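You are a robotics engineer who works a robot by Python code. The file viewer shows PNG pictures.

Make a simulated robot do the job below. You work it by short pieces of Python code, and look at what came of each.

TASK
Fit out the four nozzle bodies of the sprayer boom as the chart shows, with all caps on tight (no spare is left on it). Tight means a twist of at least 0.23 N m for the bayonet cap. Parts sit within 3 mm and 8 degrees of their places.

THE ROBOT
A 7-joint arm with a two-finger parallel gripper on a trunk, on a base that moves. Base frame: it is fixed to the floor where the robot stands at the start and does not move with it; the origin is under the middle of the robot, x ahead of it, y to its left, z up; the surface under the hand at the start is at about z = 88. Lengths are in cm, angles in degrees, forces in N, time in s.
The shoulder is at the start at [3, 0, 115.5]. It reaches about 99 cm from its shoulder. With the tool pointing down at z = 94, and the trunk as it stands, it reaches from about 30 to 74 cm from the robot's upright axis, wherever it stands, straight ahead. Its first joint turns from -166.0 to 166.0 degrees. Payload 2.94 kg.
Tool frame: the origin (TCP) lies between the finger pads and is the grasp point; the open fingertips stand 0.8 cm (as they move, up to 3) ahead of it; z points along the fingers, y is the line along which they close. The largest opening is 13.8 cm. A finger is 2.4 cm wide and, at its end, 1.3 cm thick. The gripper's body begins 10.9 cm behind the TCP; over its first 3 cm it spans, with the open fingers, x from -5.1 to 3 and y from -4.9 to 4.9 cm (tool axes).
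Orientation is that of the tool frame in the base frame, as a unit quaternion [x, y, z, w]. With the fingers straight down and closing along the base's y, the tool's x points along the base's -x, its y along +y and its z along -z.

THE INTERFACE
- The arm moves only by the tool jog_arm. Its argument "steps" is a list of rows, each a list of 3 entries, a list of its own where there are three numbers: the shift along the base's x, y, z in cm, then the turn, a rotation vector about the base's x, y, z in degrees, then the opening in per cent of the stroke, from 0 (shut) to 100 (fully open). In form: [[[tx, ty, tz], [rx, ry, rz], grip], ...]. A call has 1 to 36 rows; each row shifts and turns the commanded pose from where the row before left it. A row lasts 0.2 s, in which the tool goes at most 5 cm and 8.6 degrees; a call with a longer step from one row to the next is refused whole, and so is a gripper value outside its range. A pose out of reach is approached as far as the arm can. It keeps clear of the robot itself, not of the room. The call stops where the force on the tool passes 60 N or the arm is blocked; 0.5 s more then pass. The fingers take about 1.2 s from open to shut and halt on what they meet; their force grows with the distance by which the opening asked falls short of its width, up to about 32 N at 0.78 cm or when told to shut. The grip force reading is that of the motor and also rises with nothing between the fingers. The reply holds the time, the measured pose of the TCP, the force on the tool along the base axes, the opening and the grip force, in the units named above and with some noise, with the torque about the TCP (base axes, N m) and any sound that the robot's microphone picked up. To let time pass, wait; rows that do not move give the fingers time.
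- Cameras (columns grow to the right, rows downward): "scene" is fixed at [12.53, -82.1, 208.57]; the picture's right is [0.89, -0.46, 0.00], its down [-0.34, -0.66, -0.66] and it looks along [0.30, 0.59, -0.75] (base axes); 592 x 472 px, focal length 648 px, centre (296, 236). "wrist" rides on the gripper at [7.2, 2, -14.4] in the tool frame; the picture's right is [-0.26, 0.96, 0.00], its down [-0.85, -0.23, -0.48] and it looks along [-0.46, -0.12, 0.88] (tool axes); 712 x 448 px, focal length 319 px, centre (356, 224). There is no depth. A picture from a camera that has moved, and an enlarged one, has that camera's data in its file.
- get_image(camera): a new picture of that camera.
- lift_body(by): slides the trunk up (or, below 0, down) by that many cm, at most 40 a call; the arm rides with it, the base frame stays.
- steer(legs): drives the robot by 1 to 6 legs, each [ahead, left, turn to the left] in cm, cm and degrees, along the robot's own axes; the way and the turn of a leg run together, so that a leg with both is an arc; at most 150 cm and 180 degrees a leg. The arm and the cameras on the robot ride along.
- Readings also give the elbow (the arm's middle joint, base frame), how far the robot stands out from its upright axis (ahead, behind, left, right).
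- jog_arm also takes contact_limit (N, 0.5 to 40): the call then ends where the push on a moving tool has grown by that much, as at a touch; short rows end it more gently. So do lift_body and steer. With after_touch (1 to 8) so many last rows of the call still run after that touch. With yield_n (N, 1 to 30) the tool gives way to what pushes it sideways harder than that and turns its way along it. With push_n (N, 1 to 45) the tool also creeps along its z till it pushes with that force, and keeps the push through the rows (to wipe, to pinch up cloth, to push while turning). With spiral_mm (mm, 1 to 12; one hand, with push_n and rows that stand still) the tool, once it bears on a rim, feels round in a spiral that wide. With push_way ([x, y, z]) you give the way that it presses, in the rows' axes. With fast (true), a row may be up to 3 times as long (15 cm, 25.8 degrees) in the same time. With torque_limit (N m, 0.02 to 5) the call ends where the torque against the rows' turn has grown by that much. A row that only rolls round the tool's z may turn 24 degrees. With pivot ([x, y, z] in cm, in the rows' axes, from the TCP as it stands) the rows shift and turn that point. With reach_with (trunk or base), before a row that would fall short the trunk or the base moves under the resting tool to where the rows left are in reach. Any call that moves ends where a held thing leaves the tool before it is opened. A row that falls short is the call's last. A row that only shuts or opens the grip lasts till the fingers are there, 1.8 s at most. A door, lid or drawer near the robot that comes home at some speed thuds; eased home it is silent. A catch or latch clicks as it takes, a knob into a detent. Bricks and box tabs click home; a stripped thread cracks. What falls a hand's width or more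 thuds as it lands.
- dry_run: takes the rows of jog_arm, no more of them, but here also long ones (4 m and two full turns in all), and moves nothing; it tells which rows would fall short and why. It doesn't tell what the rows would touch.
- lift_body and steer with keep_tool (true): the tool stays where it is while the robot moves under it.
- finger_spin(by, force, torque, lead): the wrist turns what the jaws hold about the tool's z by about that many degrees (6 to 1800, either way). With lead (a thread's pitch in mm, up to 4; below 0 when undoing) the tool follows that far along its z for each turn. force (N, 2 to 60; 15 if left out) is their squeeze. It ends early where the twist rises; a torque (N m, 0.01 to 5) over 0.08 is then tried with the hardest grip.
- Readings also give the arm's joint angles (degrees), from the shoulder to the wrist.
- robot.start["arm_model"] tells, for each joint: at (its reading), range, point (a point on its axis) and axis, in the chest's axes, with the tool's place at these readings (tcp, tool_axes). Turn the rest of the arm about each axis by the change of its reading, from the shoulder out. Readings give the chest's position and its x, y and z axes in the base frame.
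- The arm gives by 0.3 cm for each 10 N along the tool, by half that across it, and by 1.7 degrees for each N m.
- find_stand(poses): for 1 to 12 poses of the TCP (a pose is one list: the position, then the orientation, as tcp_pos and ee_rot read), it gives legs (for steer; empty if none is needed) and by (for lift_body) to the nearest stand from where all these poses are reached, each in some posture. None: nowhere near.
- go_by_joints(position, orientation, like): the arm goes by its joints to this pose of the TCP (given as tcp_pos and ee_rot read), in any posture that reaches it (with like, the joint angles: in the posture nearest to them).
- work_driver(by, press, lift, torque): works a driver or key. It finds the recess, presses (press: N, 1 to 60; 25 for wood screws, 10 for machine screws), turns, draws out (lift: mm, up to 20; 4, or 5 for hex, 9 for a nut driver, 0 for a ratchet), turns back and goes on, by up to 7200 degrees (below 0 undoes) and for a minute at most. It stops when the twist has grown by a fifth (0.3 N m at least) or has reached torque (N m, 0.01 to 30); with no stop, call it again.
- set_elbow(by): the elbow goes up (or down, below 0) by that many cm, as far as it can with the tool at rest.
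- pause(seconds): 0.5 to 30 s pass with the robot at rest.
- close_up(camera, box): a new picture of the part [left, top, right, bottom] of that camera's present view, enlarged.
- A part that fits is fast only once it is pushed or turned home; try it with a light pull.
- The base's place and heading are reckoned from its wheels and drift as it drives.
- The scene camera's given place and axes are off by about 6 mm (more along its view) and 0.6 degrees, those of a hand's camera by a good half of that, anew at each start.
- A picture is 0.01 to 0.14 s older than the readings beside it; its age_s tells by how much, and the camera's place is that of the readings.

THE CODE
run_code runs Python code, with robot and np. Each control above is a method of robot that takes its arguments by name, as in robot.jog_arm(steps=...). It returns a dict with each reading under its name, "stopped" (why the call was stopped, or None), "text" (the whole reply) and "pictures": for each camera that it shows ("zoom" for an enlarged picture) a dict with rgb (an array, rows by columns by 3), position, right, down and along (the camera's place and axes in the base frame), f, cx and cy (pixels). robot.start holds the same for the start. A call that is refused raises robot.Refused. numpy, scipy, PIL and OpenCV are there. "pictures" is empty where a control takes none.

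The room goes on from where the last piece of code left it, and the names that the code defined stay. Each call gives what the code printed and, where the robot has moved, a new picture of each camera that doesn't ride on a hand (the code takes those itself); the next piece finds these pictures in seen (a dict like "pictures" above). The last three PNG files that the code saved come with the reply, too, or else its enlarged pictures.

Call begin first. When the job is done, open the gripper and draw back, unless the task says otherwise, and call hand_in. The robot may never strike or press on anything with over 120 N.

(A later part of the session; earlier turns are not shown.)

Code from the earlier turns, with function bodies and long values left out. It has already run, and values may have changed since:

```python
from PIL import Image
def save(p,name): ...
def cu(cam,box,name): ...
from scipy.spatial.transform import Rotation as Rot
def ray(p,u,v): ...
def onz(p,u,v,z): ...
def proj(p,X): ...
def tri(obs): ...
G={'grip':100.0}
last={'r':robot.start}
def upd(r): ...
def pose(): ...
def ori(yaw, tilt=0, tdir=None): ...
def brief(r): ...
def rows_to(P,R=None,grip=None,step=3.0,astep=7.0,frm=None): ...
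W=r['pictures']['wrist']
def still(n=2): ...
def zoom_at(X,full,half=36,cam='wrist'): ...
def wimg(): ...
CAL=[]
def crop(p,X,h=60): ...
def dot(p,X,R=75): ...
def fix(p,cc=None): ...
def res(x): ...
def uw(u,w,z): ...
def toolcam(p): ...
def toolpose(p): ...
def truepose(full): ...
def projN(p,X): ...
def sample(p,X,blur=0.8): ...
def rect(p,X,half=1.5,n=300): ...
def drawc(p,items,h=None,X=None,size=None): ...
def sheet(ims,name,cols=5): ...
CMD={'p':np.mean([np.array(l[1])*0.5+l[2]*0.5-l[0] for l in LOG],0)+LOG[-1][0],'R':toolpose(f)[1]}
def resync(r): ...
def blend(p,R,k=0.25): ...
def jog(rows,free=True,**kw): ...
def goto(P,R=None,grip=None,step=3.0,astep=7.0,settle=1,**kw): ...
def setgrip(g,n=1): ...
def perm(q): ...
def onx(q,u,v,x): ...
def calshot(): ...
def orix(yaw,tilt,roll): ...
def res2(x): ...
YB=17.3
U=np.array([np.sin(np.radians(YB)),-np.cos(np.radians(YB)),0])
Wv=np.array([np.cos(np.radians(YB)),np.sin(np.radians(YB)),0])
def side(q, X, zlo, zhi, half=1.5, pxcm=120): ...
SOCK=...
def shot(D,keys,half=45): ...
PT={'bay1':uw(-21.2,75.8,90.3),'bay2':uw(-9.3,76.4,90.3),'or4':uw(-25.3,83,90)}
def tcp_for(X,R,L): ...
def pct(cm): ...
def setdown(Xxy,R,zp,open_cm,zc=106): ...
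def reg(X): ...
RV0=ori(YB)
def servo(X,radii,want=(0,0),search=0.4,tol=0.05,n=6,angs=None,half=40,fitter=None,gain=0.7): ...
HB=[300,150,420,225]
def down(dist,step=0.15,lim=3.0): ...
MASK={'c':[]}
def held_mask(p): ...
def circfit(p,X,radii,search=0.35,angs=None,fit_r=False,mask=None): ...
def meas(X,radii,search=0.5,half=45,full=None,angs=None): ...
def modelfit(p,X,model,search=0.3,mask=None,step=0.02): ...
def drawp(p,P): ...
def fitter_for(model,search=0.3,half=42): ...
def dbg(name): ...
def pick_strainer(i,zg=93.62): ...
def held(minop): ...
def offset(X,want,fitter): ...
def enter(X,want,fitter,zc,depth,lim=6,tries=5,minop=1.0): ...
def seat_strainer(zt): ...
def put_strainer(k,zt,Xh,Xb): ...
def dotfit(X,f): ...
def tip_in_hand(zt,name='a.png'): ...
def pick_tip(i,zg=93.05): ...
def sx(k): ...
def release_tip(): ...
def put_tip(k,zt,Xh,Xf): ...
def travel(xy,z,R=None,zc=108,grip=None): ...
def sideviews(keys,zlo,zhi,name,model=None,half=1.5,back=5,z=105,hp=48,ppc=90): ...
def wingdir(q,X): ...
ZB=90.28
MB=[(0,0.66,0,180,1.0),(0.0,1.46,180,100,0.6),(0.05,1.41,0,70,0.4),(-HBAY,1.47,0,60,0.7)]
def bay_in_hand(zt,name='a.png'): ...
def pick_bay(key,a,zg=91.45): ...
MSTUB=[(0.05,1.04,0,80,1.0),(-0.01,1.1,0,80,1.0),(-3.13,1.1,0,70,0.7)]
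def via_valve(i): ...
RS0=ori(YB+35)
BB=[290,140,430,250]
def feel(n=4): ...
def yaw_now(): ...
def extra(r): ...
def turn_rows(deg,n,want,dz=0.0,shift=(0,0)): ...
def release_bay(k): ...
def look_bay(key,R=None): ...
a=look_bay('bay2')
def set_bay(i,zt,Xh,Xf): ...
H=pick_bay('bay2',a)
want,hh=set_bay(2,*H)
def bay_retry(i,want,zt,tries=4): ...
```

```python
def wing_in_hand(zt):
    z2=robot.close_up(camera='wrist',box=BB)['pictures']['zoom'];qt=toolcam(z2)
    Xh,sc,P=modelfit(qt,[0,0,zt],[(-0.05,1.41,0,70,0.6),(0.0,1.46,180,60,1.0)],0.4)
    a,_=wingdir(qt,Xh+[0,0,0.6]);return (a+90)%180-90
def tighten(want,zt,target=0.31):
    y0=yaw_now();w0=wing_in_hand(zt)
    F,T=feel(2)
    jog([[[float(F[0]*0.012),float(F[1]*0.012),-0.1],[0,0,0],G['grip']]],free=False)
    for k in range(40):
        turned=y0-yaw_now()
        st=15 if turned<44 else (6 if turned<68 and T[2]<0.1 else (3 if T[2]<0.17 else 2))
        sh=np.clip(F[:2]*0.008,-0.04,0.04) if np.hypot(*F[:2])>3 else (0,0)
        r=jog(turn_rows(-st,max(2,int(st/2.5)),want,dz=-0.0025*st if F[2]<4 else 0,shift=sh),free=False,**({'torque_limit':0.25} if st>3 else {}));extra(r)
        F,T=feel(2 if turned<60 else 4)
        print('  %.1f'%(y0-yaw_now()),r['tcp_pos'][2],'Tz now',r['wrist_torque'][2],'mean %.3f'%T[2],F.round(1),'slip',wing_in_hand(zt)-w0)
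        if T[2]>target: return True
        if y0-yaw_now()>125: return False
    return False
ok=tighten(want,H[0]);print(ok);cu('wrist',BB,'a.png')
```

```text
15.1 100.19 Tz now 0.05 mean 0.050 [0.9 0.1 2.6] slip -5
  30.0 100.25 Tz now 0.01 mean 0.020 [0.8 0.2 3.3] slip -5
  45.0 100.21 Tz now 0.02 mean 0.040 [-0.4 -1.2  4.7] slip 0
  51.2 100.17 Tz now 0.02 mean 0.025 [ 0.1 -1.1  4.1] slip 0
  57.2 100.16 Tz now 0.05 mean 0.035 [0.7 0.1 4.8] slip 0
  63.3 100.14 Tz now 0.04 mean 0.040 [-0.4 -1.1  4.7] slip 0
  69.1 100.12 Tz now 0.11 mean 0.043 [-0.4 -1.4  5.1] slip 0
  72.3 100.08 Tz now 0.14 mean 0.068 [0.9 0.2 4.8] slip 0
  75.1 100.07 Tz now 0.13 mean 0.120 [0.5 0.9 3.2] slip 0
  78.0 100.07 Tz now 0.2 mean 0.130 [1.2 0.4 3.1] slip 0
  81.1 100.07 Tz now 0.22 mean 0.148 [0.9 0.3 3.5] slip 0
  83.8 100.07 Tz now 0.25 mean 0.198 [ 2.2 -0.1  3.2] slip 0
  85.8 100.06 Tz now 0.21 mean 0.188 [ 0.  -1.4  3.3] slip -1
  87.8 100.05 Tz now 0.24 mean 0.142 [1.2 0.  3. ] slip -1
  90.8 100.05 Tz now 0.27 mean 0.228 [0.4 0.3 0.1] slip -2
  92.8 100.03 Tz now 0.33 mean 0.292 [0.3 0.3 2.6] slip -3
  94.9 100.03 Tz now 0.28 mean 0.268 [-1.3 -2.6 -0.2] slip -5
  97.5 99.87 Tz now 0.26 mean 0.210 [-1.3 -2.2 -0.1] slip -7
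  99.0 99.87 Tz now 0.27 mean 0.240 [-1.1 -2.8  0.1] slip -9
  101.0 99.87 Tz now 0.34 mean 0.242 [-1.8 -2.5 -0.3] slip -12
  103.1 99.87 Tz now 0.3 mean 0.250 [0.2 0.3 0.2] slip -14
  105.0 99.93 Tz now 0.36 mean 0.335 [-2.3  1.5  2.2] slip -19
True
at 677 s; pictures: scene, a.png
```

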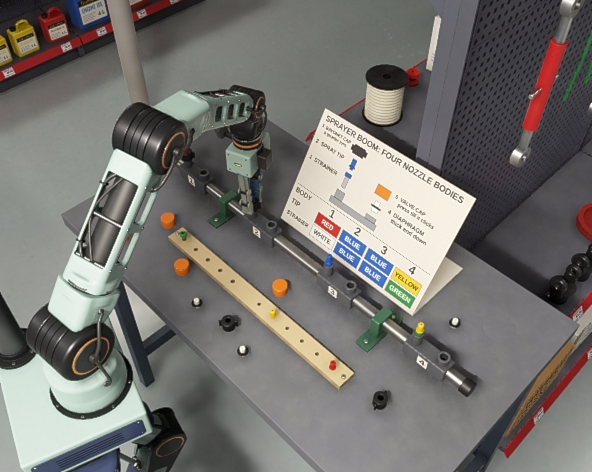

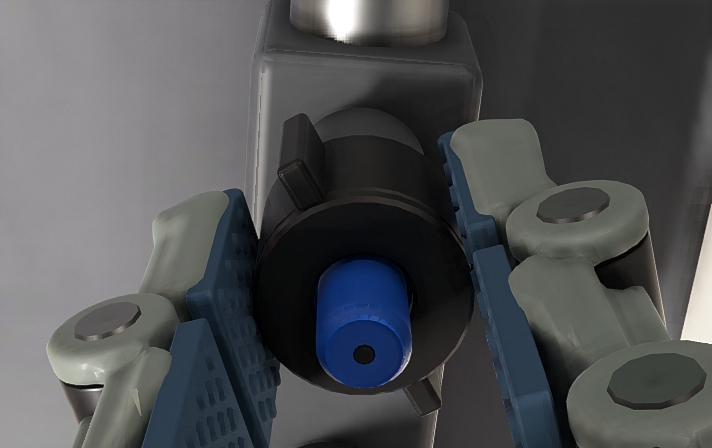

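```python
resync(last['r']);release_bay('n2')
goto(np.r_[CMD['p'][:2],108.5])
Wq=fix(W)
PT['bay3']=reg(onz(Wq,220,89,ZB));print(PT['bay3'],PT['bay3']@U,PT['bay3']@Wv)
PT['dia2']=reg(onz(Wq,317,38,89.8));PT['dia3']=reg(onz(Wq,134,84,89.8));print(PT['dia2'],PT['dia3'])
a=look_bay('bay3');save(wimg(),'b.png');print(last['r']['joint angles'])
```

```text
[36.889 -4.159 90.28 ] 14.940839839126863 33.98346162383708
[32.742  4.366 89.8  ] [ 36.786 -11.885  89.8  ]
bay3 [36.757 -4.201 90.28 ] [-0.132 -0.042  0.   ] 0.89 wing -31.00000000000001 4.4407734870910645
[59.2, 29.1, 84.8, 137.3, -40.9, 47.7, 37.9]
at 686 s; pictures: scene, c.png, a.png, b.png
```

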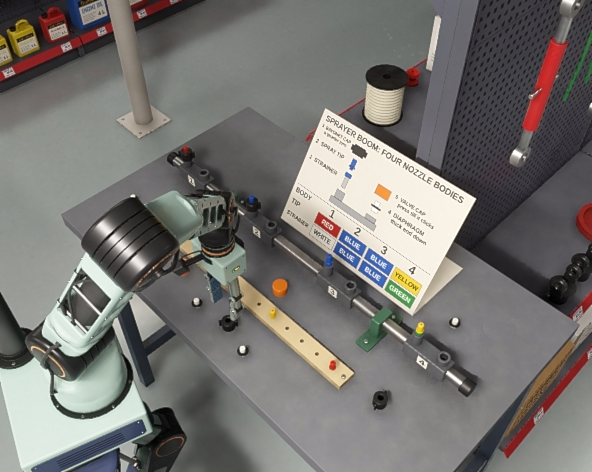

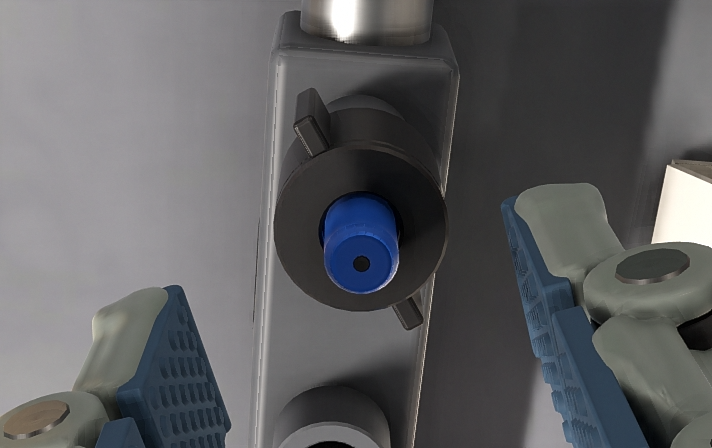

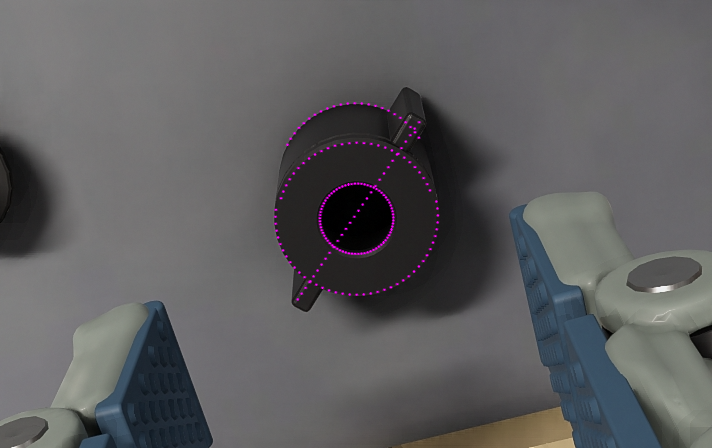

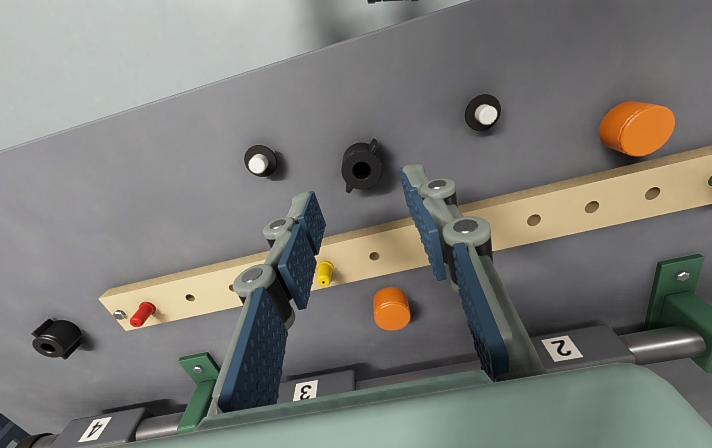

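```python
print(last['r']['elbow'])
H=pick_bay('bay3',-22)
want,hh=set_bay(3,*H)
if hh>0.25: hh=bay_retry(3,want,H[0])
print(hh,last['r']['elbow'],last['r']['joint angles'])
```

```text
[19.2, -25.62, 147.11]
 servo (-0.03 -0.13|0.77) (-0.07 0.00|0.79)
 servo (-0.05 -0.05|0.79) (-0.06 -0.01|0.80)
t 692.1 p [36.88, -4.31, 91.44] rv [  0.   -0.1 -22. ] F [0.8, -0.2, -0.1] T [-0.01, 0.0, 0.0] op 2.9 gf 29.1 stop None {}
held [0.124 0.012 1.195] [ 0.108 -0.024  3.625] 0.8371170769549809 0.9705854999468025
 servo (-0.15 0.05|0.81) (0.06 0.03|0.83)
  stub check [0.078 0.04 ] 0.55
 servo (0.13 -0.02|0.83) (0.07 0.01|0.84) (0.05 0.01|0.84)
t 705.7 p [60.8, -5.21, 101.42] rv [-0.  -0.4 52.1] F [-0.3, -0.4, -0.9] T [-0.02, 0.0, 0.0] op 2.9 gf 29.2 stop None {}
  off [0.027 0.096]
STOPPED stopped in row 22: the force on the tool changed by as much as was asked; the commanded pose now lies on the row's line, as far along as the tool got
t 710.9 p [60.94, -5.11, 100.08] rv [-0.  -0.4 52.2] F [0.3, 0.3, 1.1] T [-0.01, -0.02, 0.01] op 2.9 gf 28.6 stop stopped in row 22: the force on the tool changed by as much as was asked; the commanded pose now lies on the row's line, as far along as the tool got {}
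   >> ["stopped in row 22: the force on the tool changed by as much as was asked; the commanded pose now lies on the row's line, as far along as the tool got"]
  rest height vs cap 1 -0.09673457491228987 (array([-0.28 , -0.145,  0.125]), array([ 0.015, -0.005,  0.005]))
-0.09673457491228987 [34.02, -26.56, 135.02] [34.3, 55.4, 69.6, 89.0, -53.5, 73.5, -9.0]
at 712 s; pictures: scene, a.png, b.png, c.png
```

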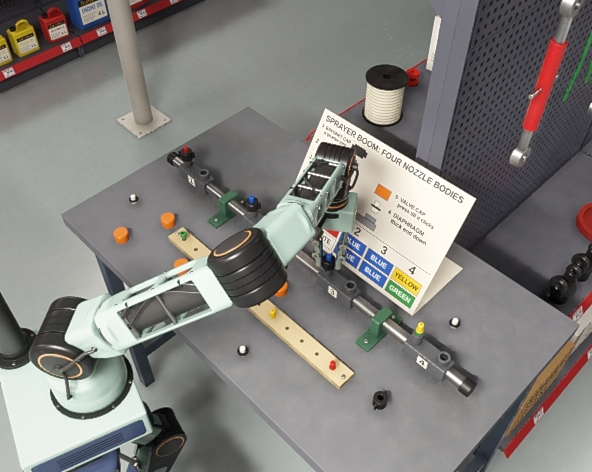

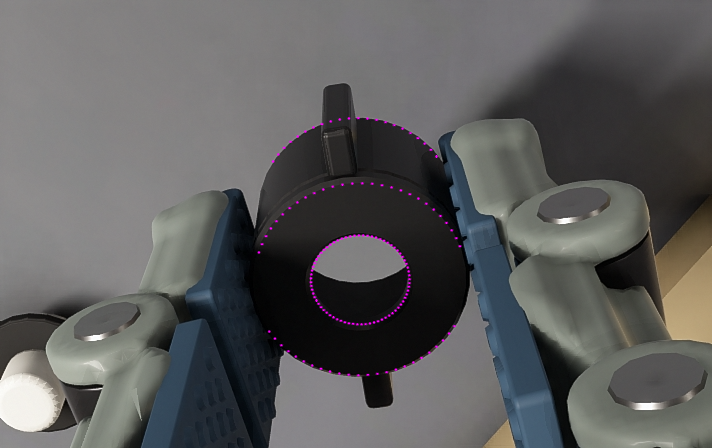

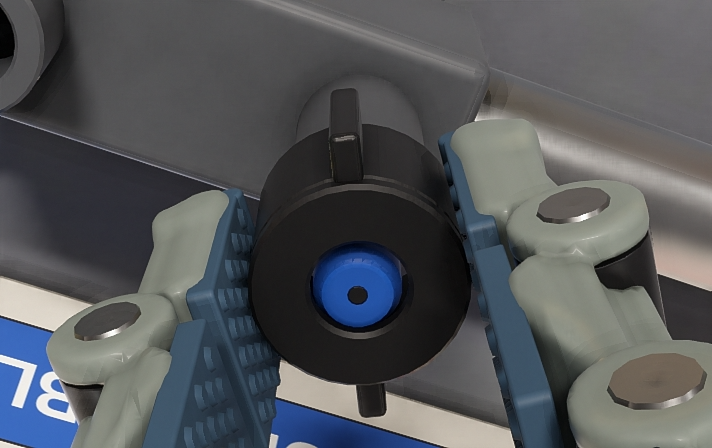

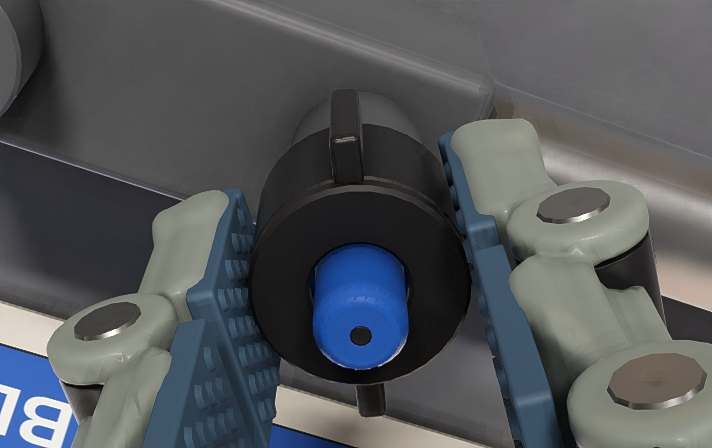

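```python
def axis_in_hand(i):
    d,sc,p=offset(SOCK['n%d'%i],(0,0),via_valve(i));R=Rot.from_quat(last['r']['ee_rot']);return tuple(R.inv().apply(d)[:2])
want=axis_in_hand(3);print(want)
ok=tighten(want,H[0]);print(ok);cu('wrist',BB,'a.png')
```

```text
(np.float64(0.14656766114088618), np.float64(0.007449003361428552))
  14.8 100.04 Tz now -0.02 mean 0.030 [0.2 0.2 2.1] slip 5
  29.9 99.99 Tz now 0.05 mean 0.045 [-0.7  0.6  5. ] slip 6
  44.9 99.95 Tz now 0.07 mean -0.010 [2.2 1.6 2.6] slip 6
  50.9 99.94 Tz now 0.03 mean 0.010 [2.  1.6 2.4] slip 5
  56.7 99.96 Tz now 0.06 mean 0.040 [2.9 2.3 5. ] slip 6
  62.6 99.94 Tz now 0.05 mean 0.040 [2.  2.  2.6] slip 5
  69.0 99.93 Tz now 0.11 mean 0.037 [0.5 0.2 4.9] slip 5
  71.8 99.92 Tz now 0.09 mean 0.070 [0.8 0.1 3.3] slip 5
  74.8 99.91 Tz now 0.13 mean 0.092 [1.6 1.8 4.9] slip 5
  77.8 99.93 Tz now 0.16 mean 0.090 [0.3 1.8 3. ] slip 4
  80.7 99.92 Tz now 0.19 mean 0.178 [0.  1.9 3. ] slip 4
  82.5 99.92 Tz now 0.24 mean 0.202 [1.9 2.  2.7] slip 4
  84.6 99.91 Tz now 0.25 mean 0.177 [2.  1.9 2.9] slip 4
  86.4 99.9 Tz now 0.26 mean 0.212 [1.8 2.1 2.6] slip 4
  88.6 99.9 Tz now 0.22 mean 0.182 [1.2 0.8 3.5] slip 4
  90.4 99.9 Tz now 0.25 mean 0.198 [2.1 1.8 0.8] slip 4
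  92.7 99.9 Tz now 0.34 mean 0.435 [ 0.3  0.2 -0.1] slip 2
True
at 755 s; pictures: scene, a.png
```

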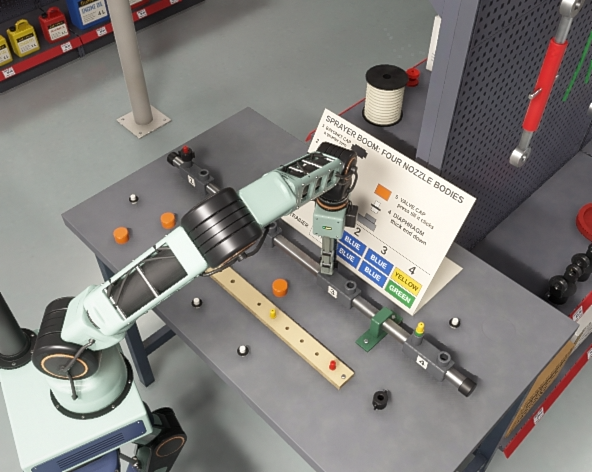

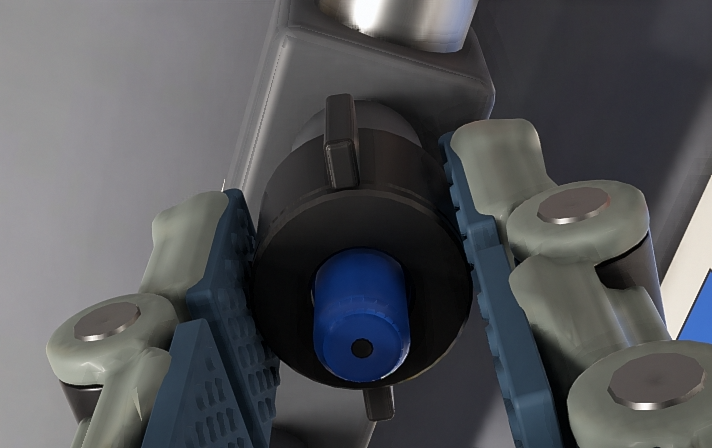

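```python
resync(last['r']);release_bay('n3')
goto(np.r_[CMD['p'][:2],108.5])
goto(uw(30,48,108.5),RV0)
r=upd(robot.set_elbow(by=12));print(r['elbow'],r['joint angles']);
C=CAL[10];PT['bay4']=reg(onz(fix(C['full']),134,259,ZB));print(PT['bay4'])
a=look_bay('bay4');save(wimg(),'b.png');print(last['r']['joint angles'])
```

```text
[22.11, -15.61, 148.43] [17.7, 20.2, 19.0, 97.7, -7.3, 63.4, -13.4]
[ 56.753 -34.959  90.28 ]
bay4 [ 56.747 -34.803  90.28 ] [-0.006  0.156  0.   ] 0.96 wing 15.000000000000004 4.530706405639648
[32.5, 37.0, 11.3, 88.7, -8.5, 55.2, -35.4]
at 767 s; pictures: scene, c.png, a.png, b.png
```

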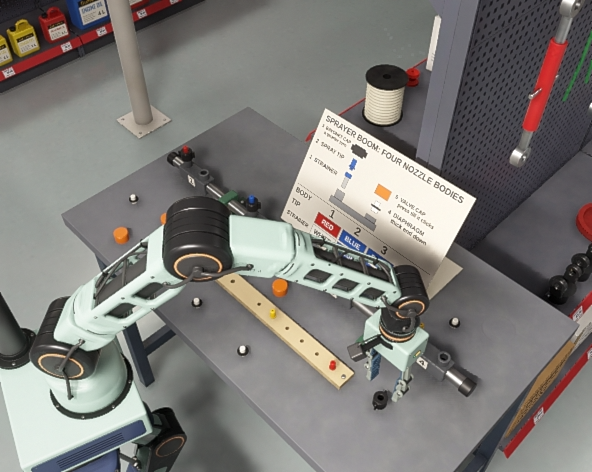

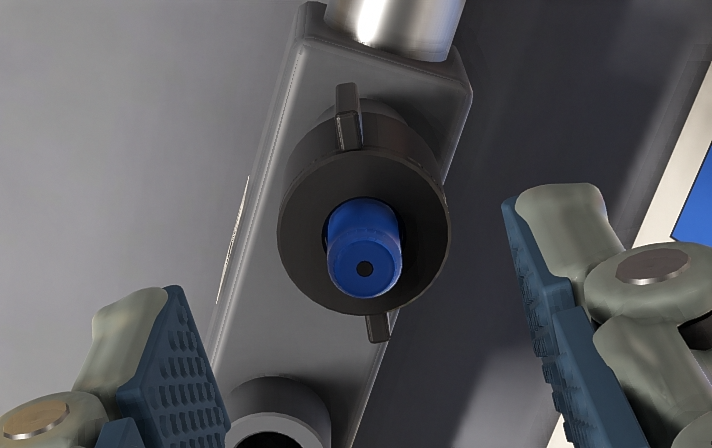

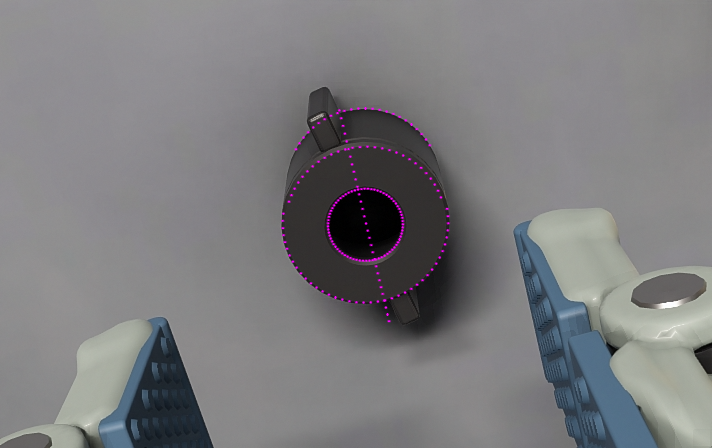

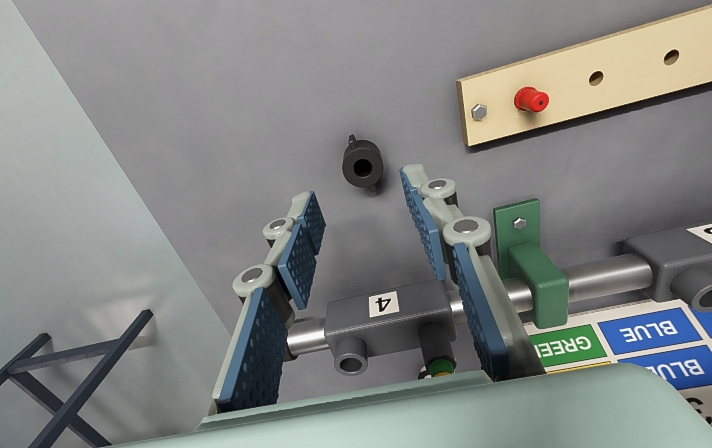

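```python
H=pick_bay('bay4',28)
want,hh=set_bay(4,*H)
if hh>0.25: hh=bay_retry(4,want,H[0])
print(hh,last['r']['elbow'],last['r']['joint angles'])
```

```text
servo (-0.32 0.11|0.96) (-0.04 -0.15|0.94) (0.01 0.01|0.95)
 servo (0.04 -0.28|0.90) (0.03 -0.08|0.92) (-0.01 0.11|0.95) (-0.00 0.09|0.93) (0.05 -0.05|0.93) (-0.02 -0.02|0.92)
t 774.8 p [56.57, -34.87, 91.52] rv [ 0.1  0.2 27.9] F [-0.1, 0.6, 0.6] T [-0.01, 0.02, -0.02] op 2.97 gf 28.8 stop None {}
held [ 0.052 -0.016  1.221] [ 0.004 -0.012  3.651] 0.8076187271479178 0.945695002018276
 servo (-0.05 0.06|0.85)
  stub check [-0.042  0.062] 0.61
 servo (-0.17 0.08|0.86) (-0.07 -0.07|0.85) (-0.01 -0.02|0.86)
t 786.3 p [68.46, -29.0, 101.23] rv [ 0.1  0.1 52.4] F [-0.8, 0.9, 0.5] T [0.0, -0.02, -0.02] op 2.97 gf 29.4 stop None {}
  off [-0.006 -0.044]
STOPPED stopped in row 17: the force on the tool changed by as much as was asked; the commanded pose now lies on the row's line, as far along as the tool got
t 790.3 p [68.33, -28.94, 100.33] rv [-0.1 -0.1 52.4] F [2.2, 1.1, 1.1] T [0.06, 0.06, 0.03] op 2.97 gf 29.3 stop stopped in row 17: the force on the tool changed by as much as was asked; the commanded pose now lies on the row's line, as far along as the tool got {}
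   >> ["stopped in row 17: the force on the tool changed by as much as was asked; the commanded pose now lies on the row's line, as far along as the tool got"]
  rest height vs cap 1 0.12741123220504846 (array([3.78 , 0.69 , 0.365]), array([ 0.08 , -0.035,  0.03 ]))
0.12741123220504846 [34.49, -24.32, 136.06] [25.3, 50.7, 19.5, 60.9, -15.6, 70.8, -59.7]
at 791 s; pictures: scene, a.png, b.png, c.png
```

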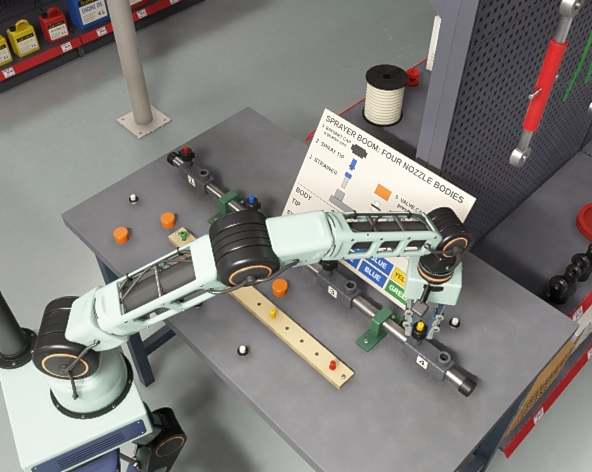

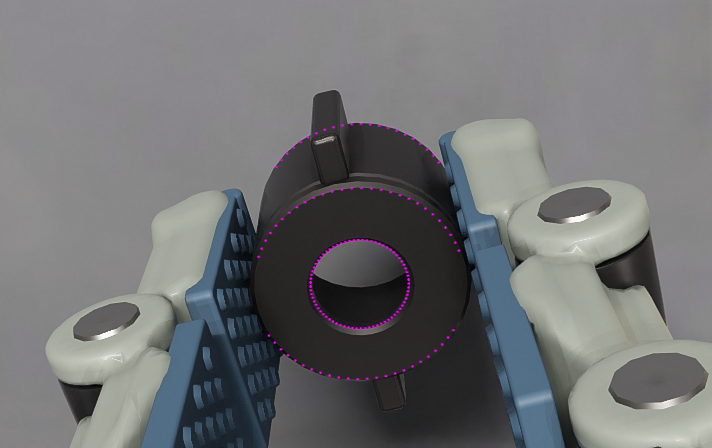

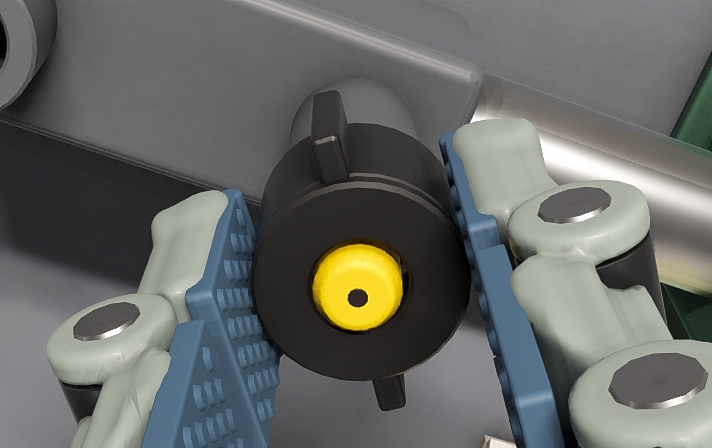

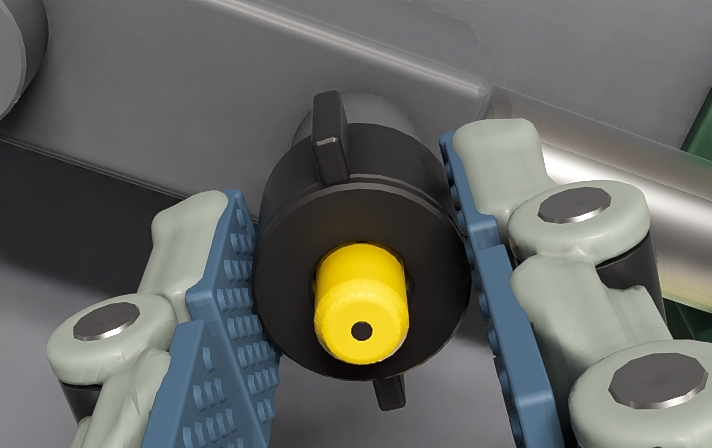

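```python
print(want,axis_in_hand(4))
ok=tighten(want,H[0]);print(ok);cu('wrist',BB,'a.png')
```

```text
(np.float64(0.028000000000000327), np.float64(-0.013999999999999723)) (np.float64(0.06181190720695663), np.float64(-0.022275541778488565))
  15.1 100.29 Tz now 0.02 mean 0.015 [1.3 0.7 2.7] slip 3
  30.2 100.31 Tz now 0.02 mean 0.030 [-2.4  0.   4.6] slip 5
  45.1 100.27 Tz now 0.01 mean 0.035 [-0.6 -0.6  3.5] slip 4
  51.2 100.26 Tz now 0.02 mean 0.000 [ 0.5 -0.2  2.2] slip -50
  57.2 100.11 Tz now 0.05 mean 0.035 [-1.2  0.1  4.5] slip -50
  63.0 100.09 Tz now 0.04 mean 0.060 [-1.3  0.9  4.4] slip -50
  68.9 100.08 Tz now 0.06 mean 0.055 [ 0.7 -0.3  4.3] slip -49
  72.0 100.08 Tz now 0.11 mean 0.102 [0.5 0.  4. ] slip -49
  75.1 100.07 Tz now 0.17 mean 0.115 [ 0.4 -1.   2.6] slip -49
  77.9 100.07 Tz now 0.14 mean 0.100 [-0.3 -1.3  4.3] slip -49
  81.0 100.06 Tz now 0.22 mean 0.095 [-0.3 -1.6  2.6] slip -49
  83.9 100.22 Tz now 0.29 mean 0.150 [ 0.4 -0.9  2.5] slip -49
  86.5 100.22 Tz now 0.27 mean 0.160 [ 0.3 -1.1  2.5] slip -49
  89.9 100.21 Tz now 0.29 mean 0.155 [-0.5 -2.3  2.8] slip -47
  92.6 100.2 Tz now 0.26 mean 0.207 [ 1.3 -2.9  2.4] slip -47
  95.2 100.19 Tz now 0.26 mean 0.235 [-1.7  0.4 -0. ] slip -47
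  97.1 100.19 Tz now 0.21 mean 0.188 [-0.2 -0.8 -0.1] slip -47
  98.8 100.18 Tz now 0.29 mean 0.250 [-1.  -2.1  2.2] slip -47
  100.7 100.17 Tz now 0.28 mean 0.253 [-0.7 -3.2  2.5] slip -48
  102.8 100.17 Tz now 0.32 mean 0.235 [-0.9 -3.1  2.2] slip -48
  104.8 100.1 Tz now 0.36 mean 0.335 [-0.7 -3.   0.5] slip -48
True
at 846 s; pictures: scene, a.png
```

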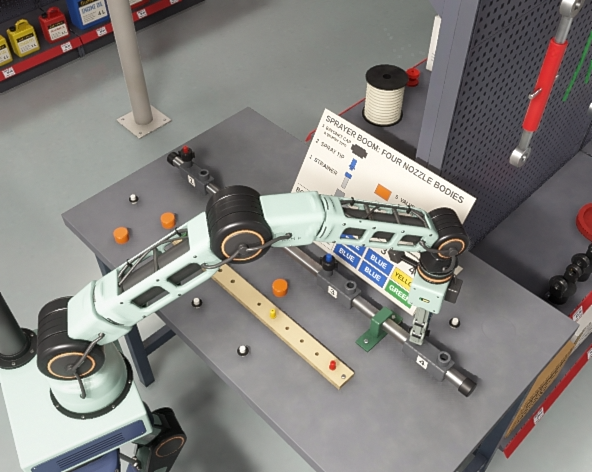

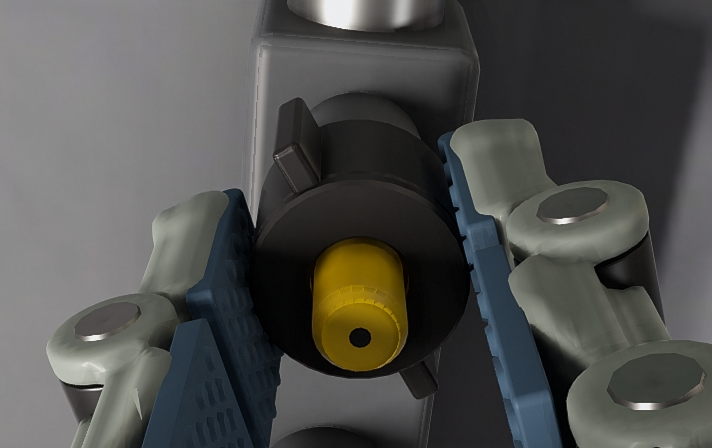

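```python
resync(last['r']);release_bay('n4')
goto(np.r_[CMD['p'][:2],108.5])
goto(uw(50,54,108.5),RV0)
PT['dia4']=np.array([80.5,-26.3,89.8]);PT['dia1']=reg([30.0,42.3,89.8])
DS={k:[] for k in('dia1','dia2','dia3','dia4')}
def dshot(k,half=32):
    f=wimg();z=zoom_at(PT[k],fix(f),half);DS[k].append(fix(z));return z['rgb']
r=goto(uw(51,62,106),ori(YB-15,22),grip=pct(6),settle=2);brief(r);ims=[dshot('dia4',40)]
goto(uw(45,50,108.5),RV0)
travel(uw(24,38,0),97,RV0,zc=108.5);ims+=[dshot('dia3',40)]
goto(uw(36,36,96),RV0,settle=2);ims+=[dshot('dia3',40)]
goto(uw(14,36,97),RV0,settle=2);ims+=[dshot('dia3',40),dshot('dia2',40)]
goto(uw(-8,37,98),RV0,settle=2);ims+=[dshot('dia2',40)]
sheet(ims,'a.png',2)
```

```text
t 853.2 p [74.3, -30.38, 105.94] rv [ -0.5 -21.9   2.4] F [-0.5, 0.7, 0.1] T [-0.01, -0.02, 0.01] op 6.04 gf 0.0 stop None {}
at 864 s; pictures: scene, c.png, a.png
```

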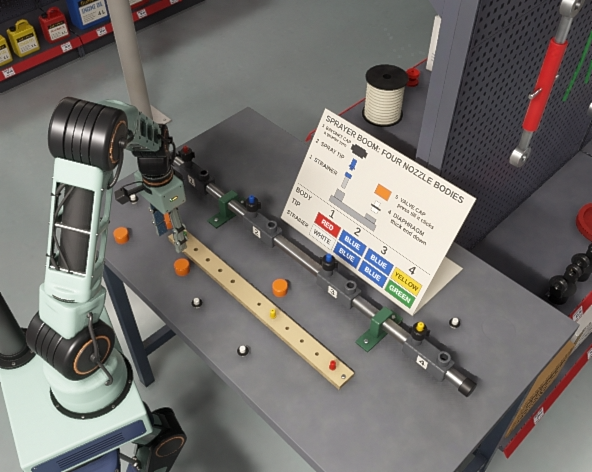

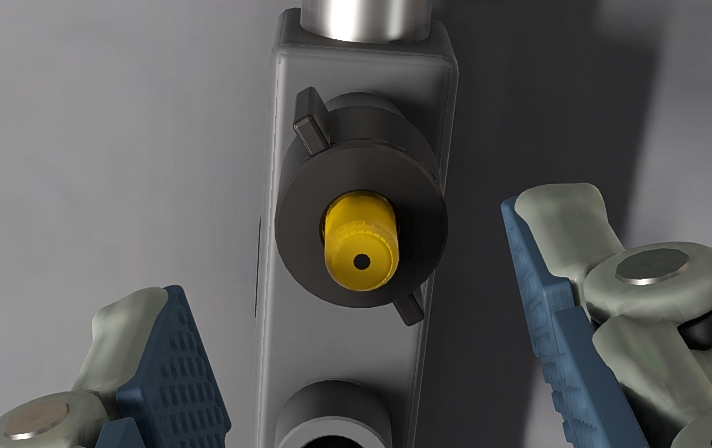

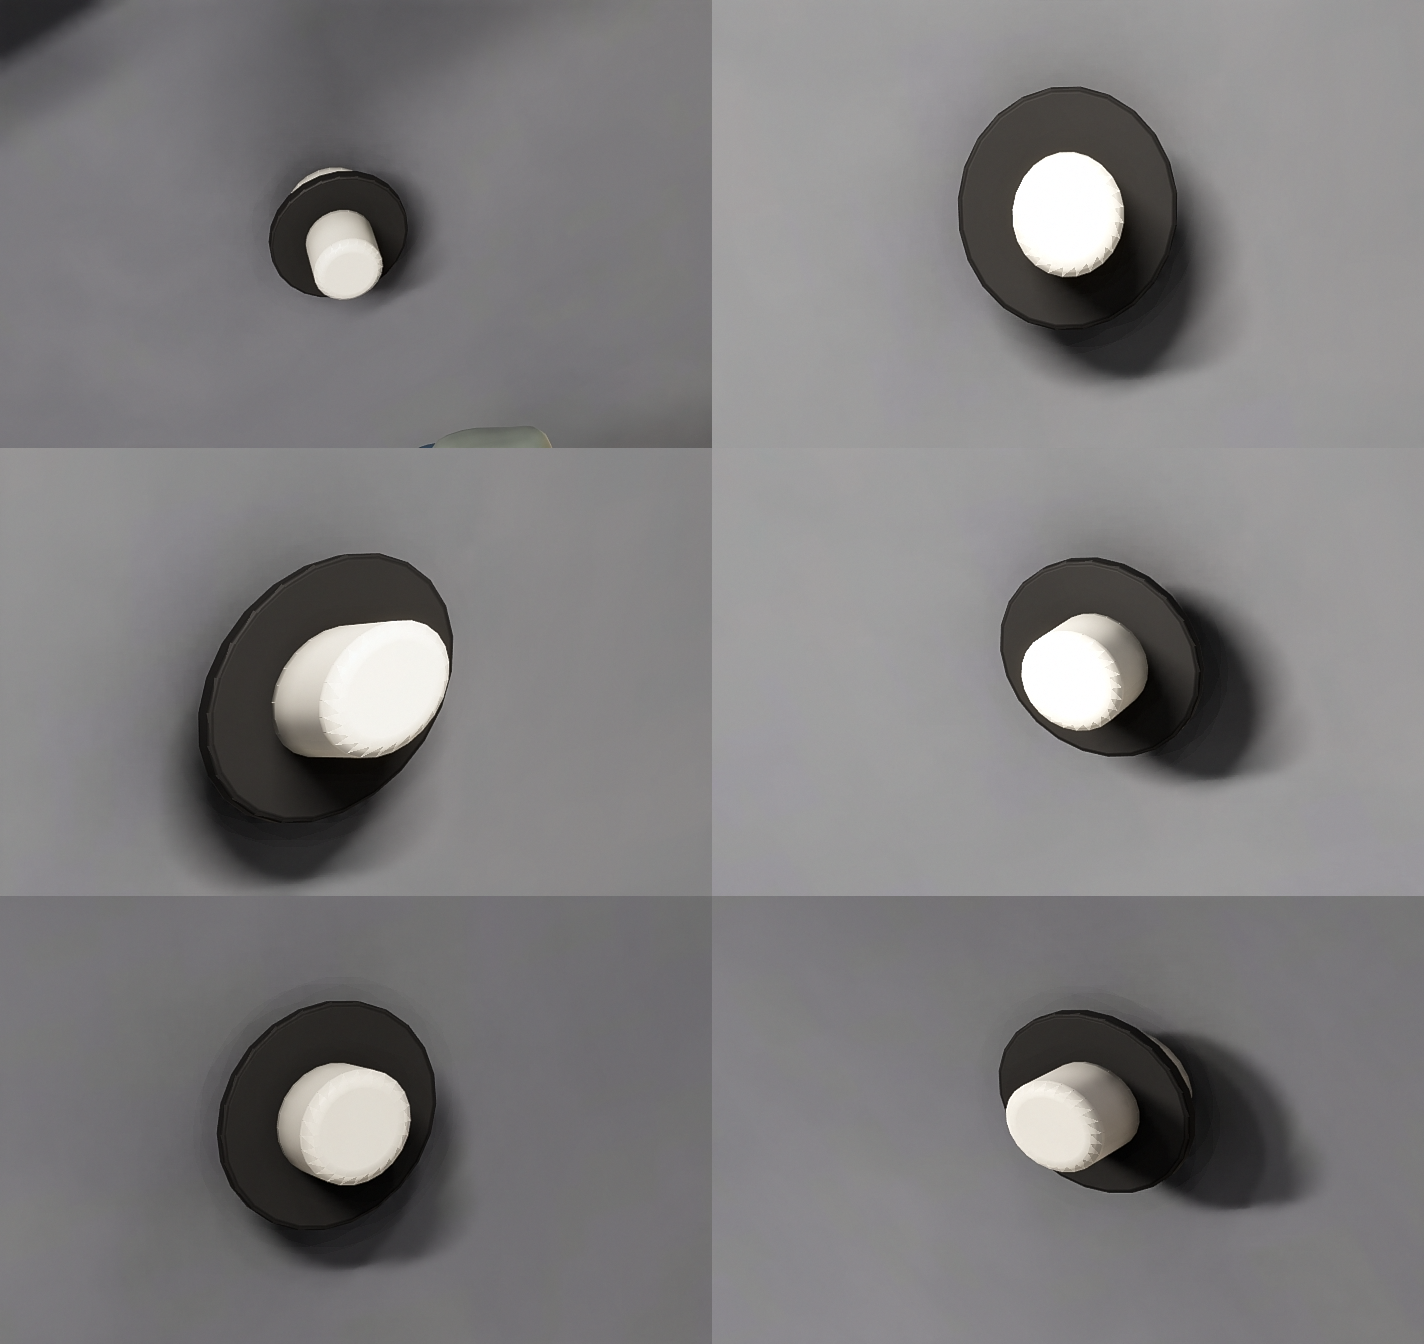

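```python
goto(uw(-20,40,102),RV0)
goto(np.r_[PT['dia1'][:2],97],RV0,settle=2);ims=[dshot('dia1',38)]
goto(np.r_[PT['dia1'][:2],96]-Wv*3,ori(YB+15,40),settle=2);ims+=[dshot('dia1',38)];brief(last['r'])
sheet(ims,'a.png',2)
for k in('dia3','dia2','dia1'):
    ob=[];ob2=[]
    for q in DS[k]:
        Xc,rr,sc=circfit(q,np.r_[PT[k][:2],89.0],[1.25],0.9,fit_r=True);print(k,Xc,rr,round(sc,2));ob.append((q,*proj(q,Xc)))
    print('  disc',tri(ob))
```

```text
t 869.4 p [27.24, 41.77, 96.04] rv [  0.1 -39.8  32.4] F [0.1, 0.5, -0.3] T [-0.01, 0.02, 0.0] op 6.04 gf 0.1 stop None {}
dia3 [ 36.677 -11.934  89.   ] [1.231] 0.99
dia3 [ 36.925 -11.679  89.   ] [1.231] 0.95
dia3 [ 36.846 -11.81   89.   ] [1.231] 1.0
  disc (array([ 36.806, -11.824,  89.135]), [array([ 9.4, 13.6]), array([ -2.5, -13.9]), array([-5.3, -0.5])])
dia2 [32.757  4.257 89.   ] [1.25] 1.02
dia2 [32.761  4.235 89.   ] [1.231] 0.87
  disc (array([32.755,  4.249, 89.023]), [array([-0. , -0.1]), array([0. , 0.1])])
dia1 [30.267 42.536 89.   ] [1.25] 1.02
dia1 [30.398 42.525 89.   ] [1.231] 0.73
  disc (array([30.254, 42.502, 89.094]), [array([-2.6,  1.5]), array([ 3. , -1.2])])
at 869 s; pictures: scene, a.png
```

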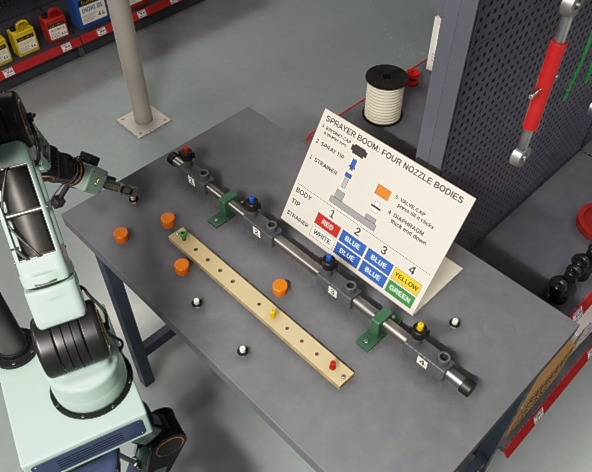

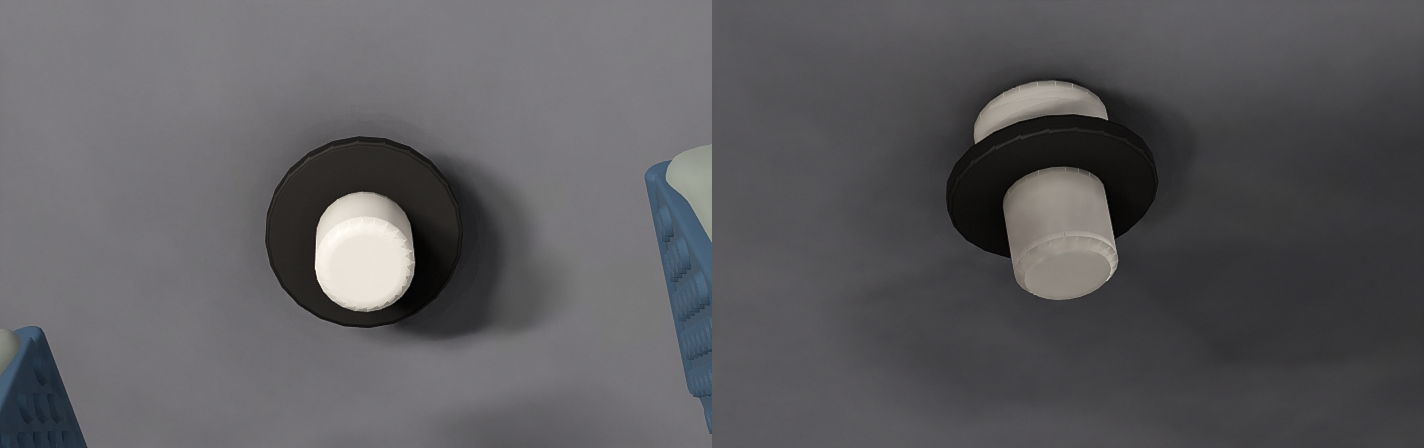

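```python
q=DS['dia1'][1]
Xc=np.array([30.27,42.52,89.08])
d=Xc-q['position'];print('tan of view angle',-d[2]/np.hypot(*d[:2]))
Image.fromarray(side(q,Xc,86.8,91.2,1.6,150)).save('a.png')
```

```text
tan of view angle 0.7281532493250712
at 869 s; pictures: a.png
```

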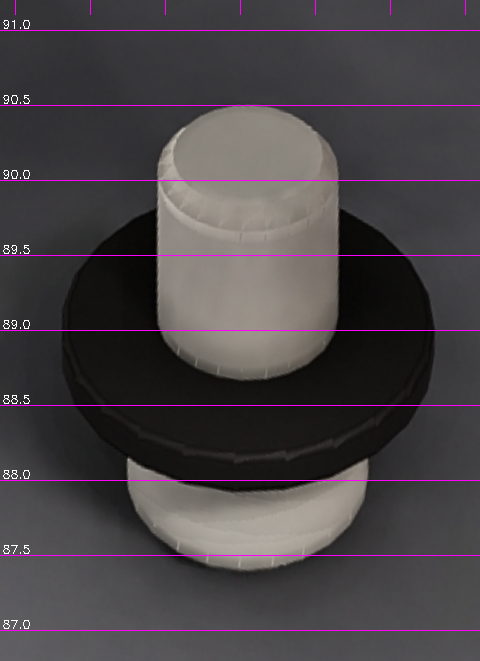

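```python
ZD=89.07
MD=[(-0.02,1.225,180,100,1.0),(-0.24,1.225,0,70,1.0),(1.02,0.59,180,80,0.6),(0.0,0.59,0,70,0.6)]
def dia_in_hand(zd,name='a.png'):
    z2=cu('wrist',HB,name);qt=toolcam(z2)
    Xh,sc,P=modelfit(qt,[0,0,zd-1.02],[(0,0.59,180,60,1.0),(1.02,0.59,0,45,1.0)],0.3)
    Xf,sf_,P2=modelfit(qt,[Xh[0],Xh[1],zd+0.24],[(0,1.225,-12,30,1.0)],0.12)
    Image.fromarray(drawp(qt,np.vstack([P,P2]))).save(name)
    return Xh,Xf,sc,sf_
def pick_dia(key,R=None,zg=92.12):
    R=RV0 if R is None else R
    MASK['c']=[];X=np.r_[PT[key][:2],ZD];ft=fitter_for(MD,0.45,48)
    travel(X,94.5,R,grip=pct(3.4),zc=CMD['p'][2] if np.linalg.norm(CMD['p'][:2]-X[:2])<6 else 108)
    X,d,q=servo(X,None,tol=0.12,fitter=ft)
    r=goto(np.r_[CMD['p'][:2],zg],R,step=0.7,settle=2,contact_limit=4);assert not r['stopped']
    Xc,d,q=servo(X,None,tol=0.06,fitter=fitter_for(MD,0.25,48));dbg('b.png')
    zz=(last['r']['tcp_pos'][2]+toolpose(wimg())[0][2]+CMD['p'][2])/3
    if abs(zz-zg)>0.09:
        print('  z fix',zz);jog([[[0,0,float(zg-zz)],[0,0,0],G['grip']],[[0,0,0],[0,0,0],G['grip']]])
        Xc,d,q=servo(X,None,tol=0.08,fitter=fitter_for(MD,0.25,48))
        zz=(last['r']['tcp_pos'][2]+toolpose(wimg())[0][2]+CMD['p'][2])/3
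    zd=zz-ZD
    setgrip(pct(1.7));r=setgrip(pct(0.55),2);brief(r);held(1.05)
    r=goto(CMD['p']+[0,0,3],step=0.7);held(1.05)
    Xh,Xf,sc,sf_=dia_in_hand(zd);print('held',Xh,Xf,sc,sf_)
    MASK['c']=[[((Xh[0],Xh[1],zd+0.27),1.29),((Xh[0],Xh[1],zd),1.29),((Xh[0],Xh[1],zd-1.1),0.66)]]
    return zd,Xh,Xf
goto(np.r_[PT['dia1'][:2],98],RV0)
PT['dia1']=np.array([30.27,42.52,ZD]);PT['dia2']=np.array([32.75,4.25,ZD]);PT['dia3']=np.array([36.8,-11.82,ZD])
H=pick_dia('dia1')
```

```text
servo (-0.05 -0.25|1.04) (0.03 0.01|1.05)
 servo (-0.13 0.03|0.94) (-0.02 -0.01|0.95)
t 877.3 p [30.2, 42.42, 92.04] rv [-0.1 -0.3 17.2] F [-0.1, 0.4, 0.4] T [0.02, 0.0, -0.01] op 1.17 gf 19.5 stop None {}
held [-0.028  0.004  1.975] [-0.032 -0.016  3.235] 1.0090542046050648 1.0496384460370587
at 879 s; pictures: scene, b.png, a.png
```

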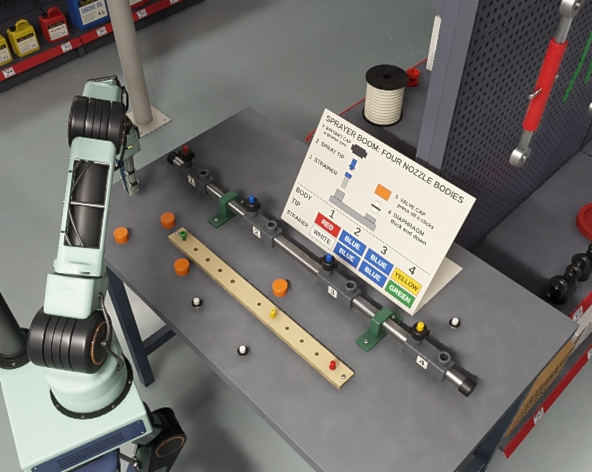

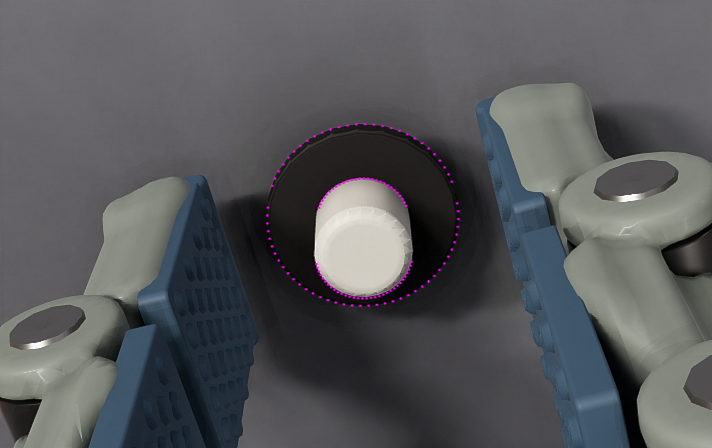

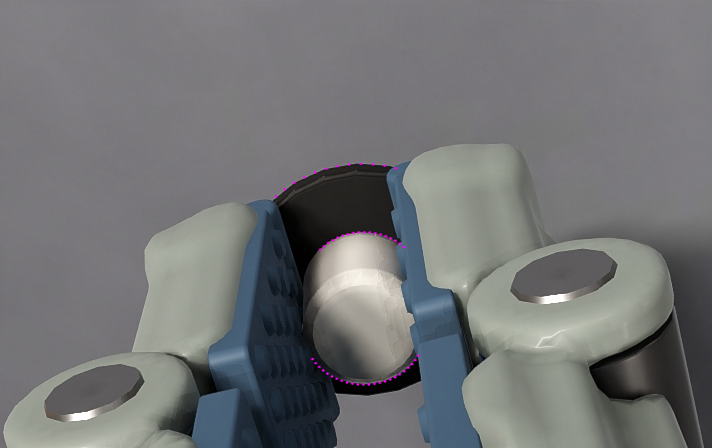

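```python
MVF=[(0,0.84,0,100,1.0),(0.04,1.24,0,80,0.8),(-0.02,1.3,0,80,0.8),(-1.73,1.3,0,60,0.5)]
def put_dia(i,zd,Xh,Xf,R=None):
    R=RV0 if R is None else R
    k='v%d'%i;want=tuple((Xh[:2]+Xf[:2])/2);zseat=95.92+zd+0.24
    travel(SOCK[k],zseat+3.2,R,zc=108);held(1.05)
    servo(SOCK[k],None,want,tol=0.08,n=4,fitter=fitter_for(MVF,0.3,46))
    r=goto(np.r_[CMD['p'][:2],zseat+1.45],R,step=0.7,settle=2,contact_limit=4);assert not r['stopped']
    servo(SOCK[k],None,want,tol=0.05,n=4,fitter=fitter_for(MVF,0.25,46));dbg('b.png')
    for t in range(4):
        r=down(CMD['p'][2]-zseat+0.6,0.08,4);held(1.05)
        d,sc,p=offset(SOCK[k],want,fitter_for(MVF[1:],0.3,46))
        h=(r['tcp_pos'][2]+p[2])/2-zseat;Xh2,Xf2,_,_=dia_in_hand(zd,'a.png')
        print('  touch at',round(h,2),'off',d[:2],round(sc,2),'in hand',(Xh2-Xh)[:2],(Xf2-Xf)[:2],r['contact_force'])
        if np.linalg.norm(Xh2-Xh)>0.08: return False
        if h<0.2 and r['stopped']:
            setgrip(pct(1.5),2);setgrip(pct(2.6),2)
            r=goto(CMD['p']+[0,0,4],step=1.0);MASK['c']=[]
            cu('wrist',[300,140,420,215],'c.png');return True
        g=G['grip'];jog([[[0,0,float(zseat+1.4-CMD['p'][2])],[0,0,0],g],[list(map(float,d*0.8)),[0,0,0],g],[[0,0,0],[0,0,0],g]])
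        servo(SOCK[k],None,want,tol=0.07,n=2,fitter=fitter_for(MVF,0.25,46));dbg('b.png')
    return False
ok=put_dia(1,*H);print(ok)
```

```text
servo (-0.13 -0.04|0.71) (-0.01 0.02|0.68)
 servo (0.04 -0.04|0.48) (-0.02 -0.01|0.61)
STOPPED stopped in row 23: the force on the tool changed by as much as was asked; the commanded pose now lies on the row's line, as far along as the tool got
  touch at 0.06 off [0.065 0.024] 0.4 in hand [0.012 0.   ] [-0.004  0.024] [0.3, 0.2, 0.4]
True
at 893 s; pictures: scene, b.png, a.png, c.png
```

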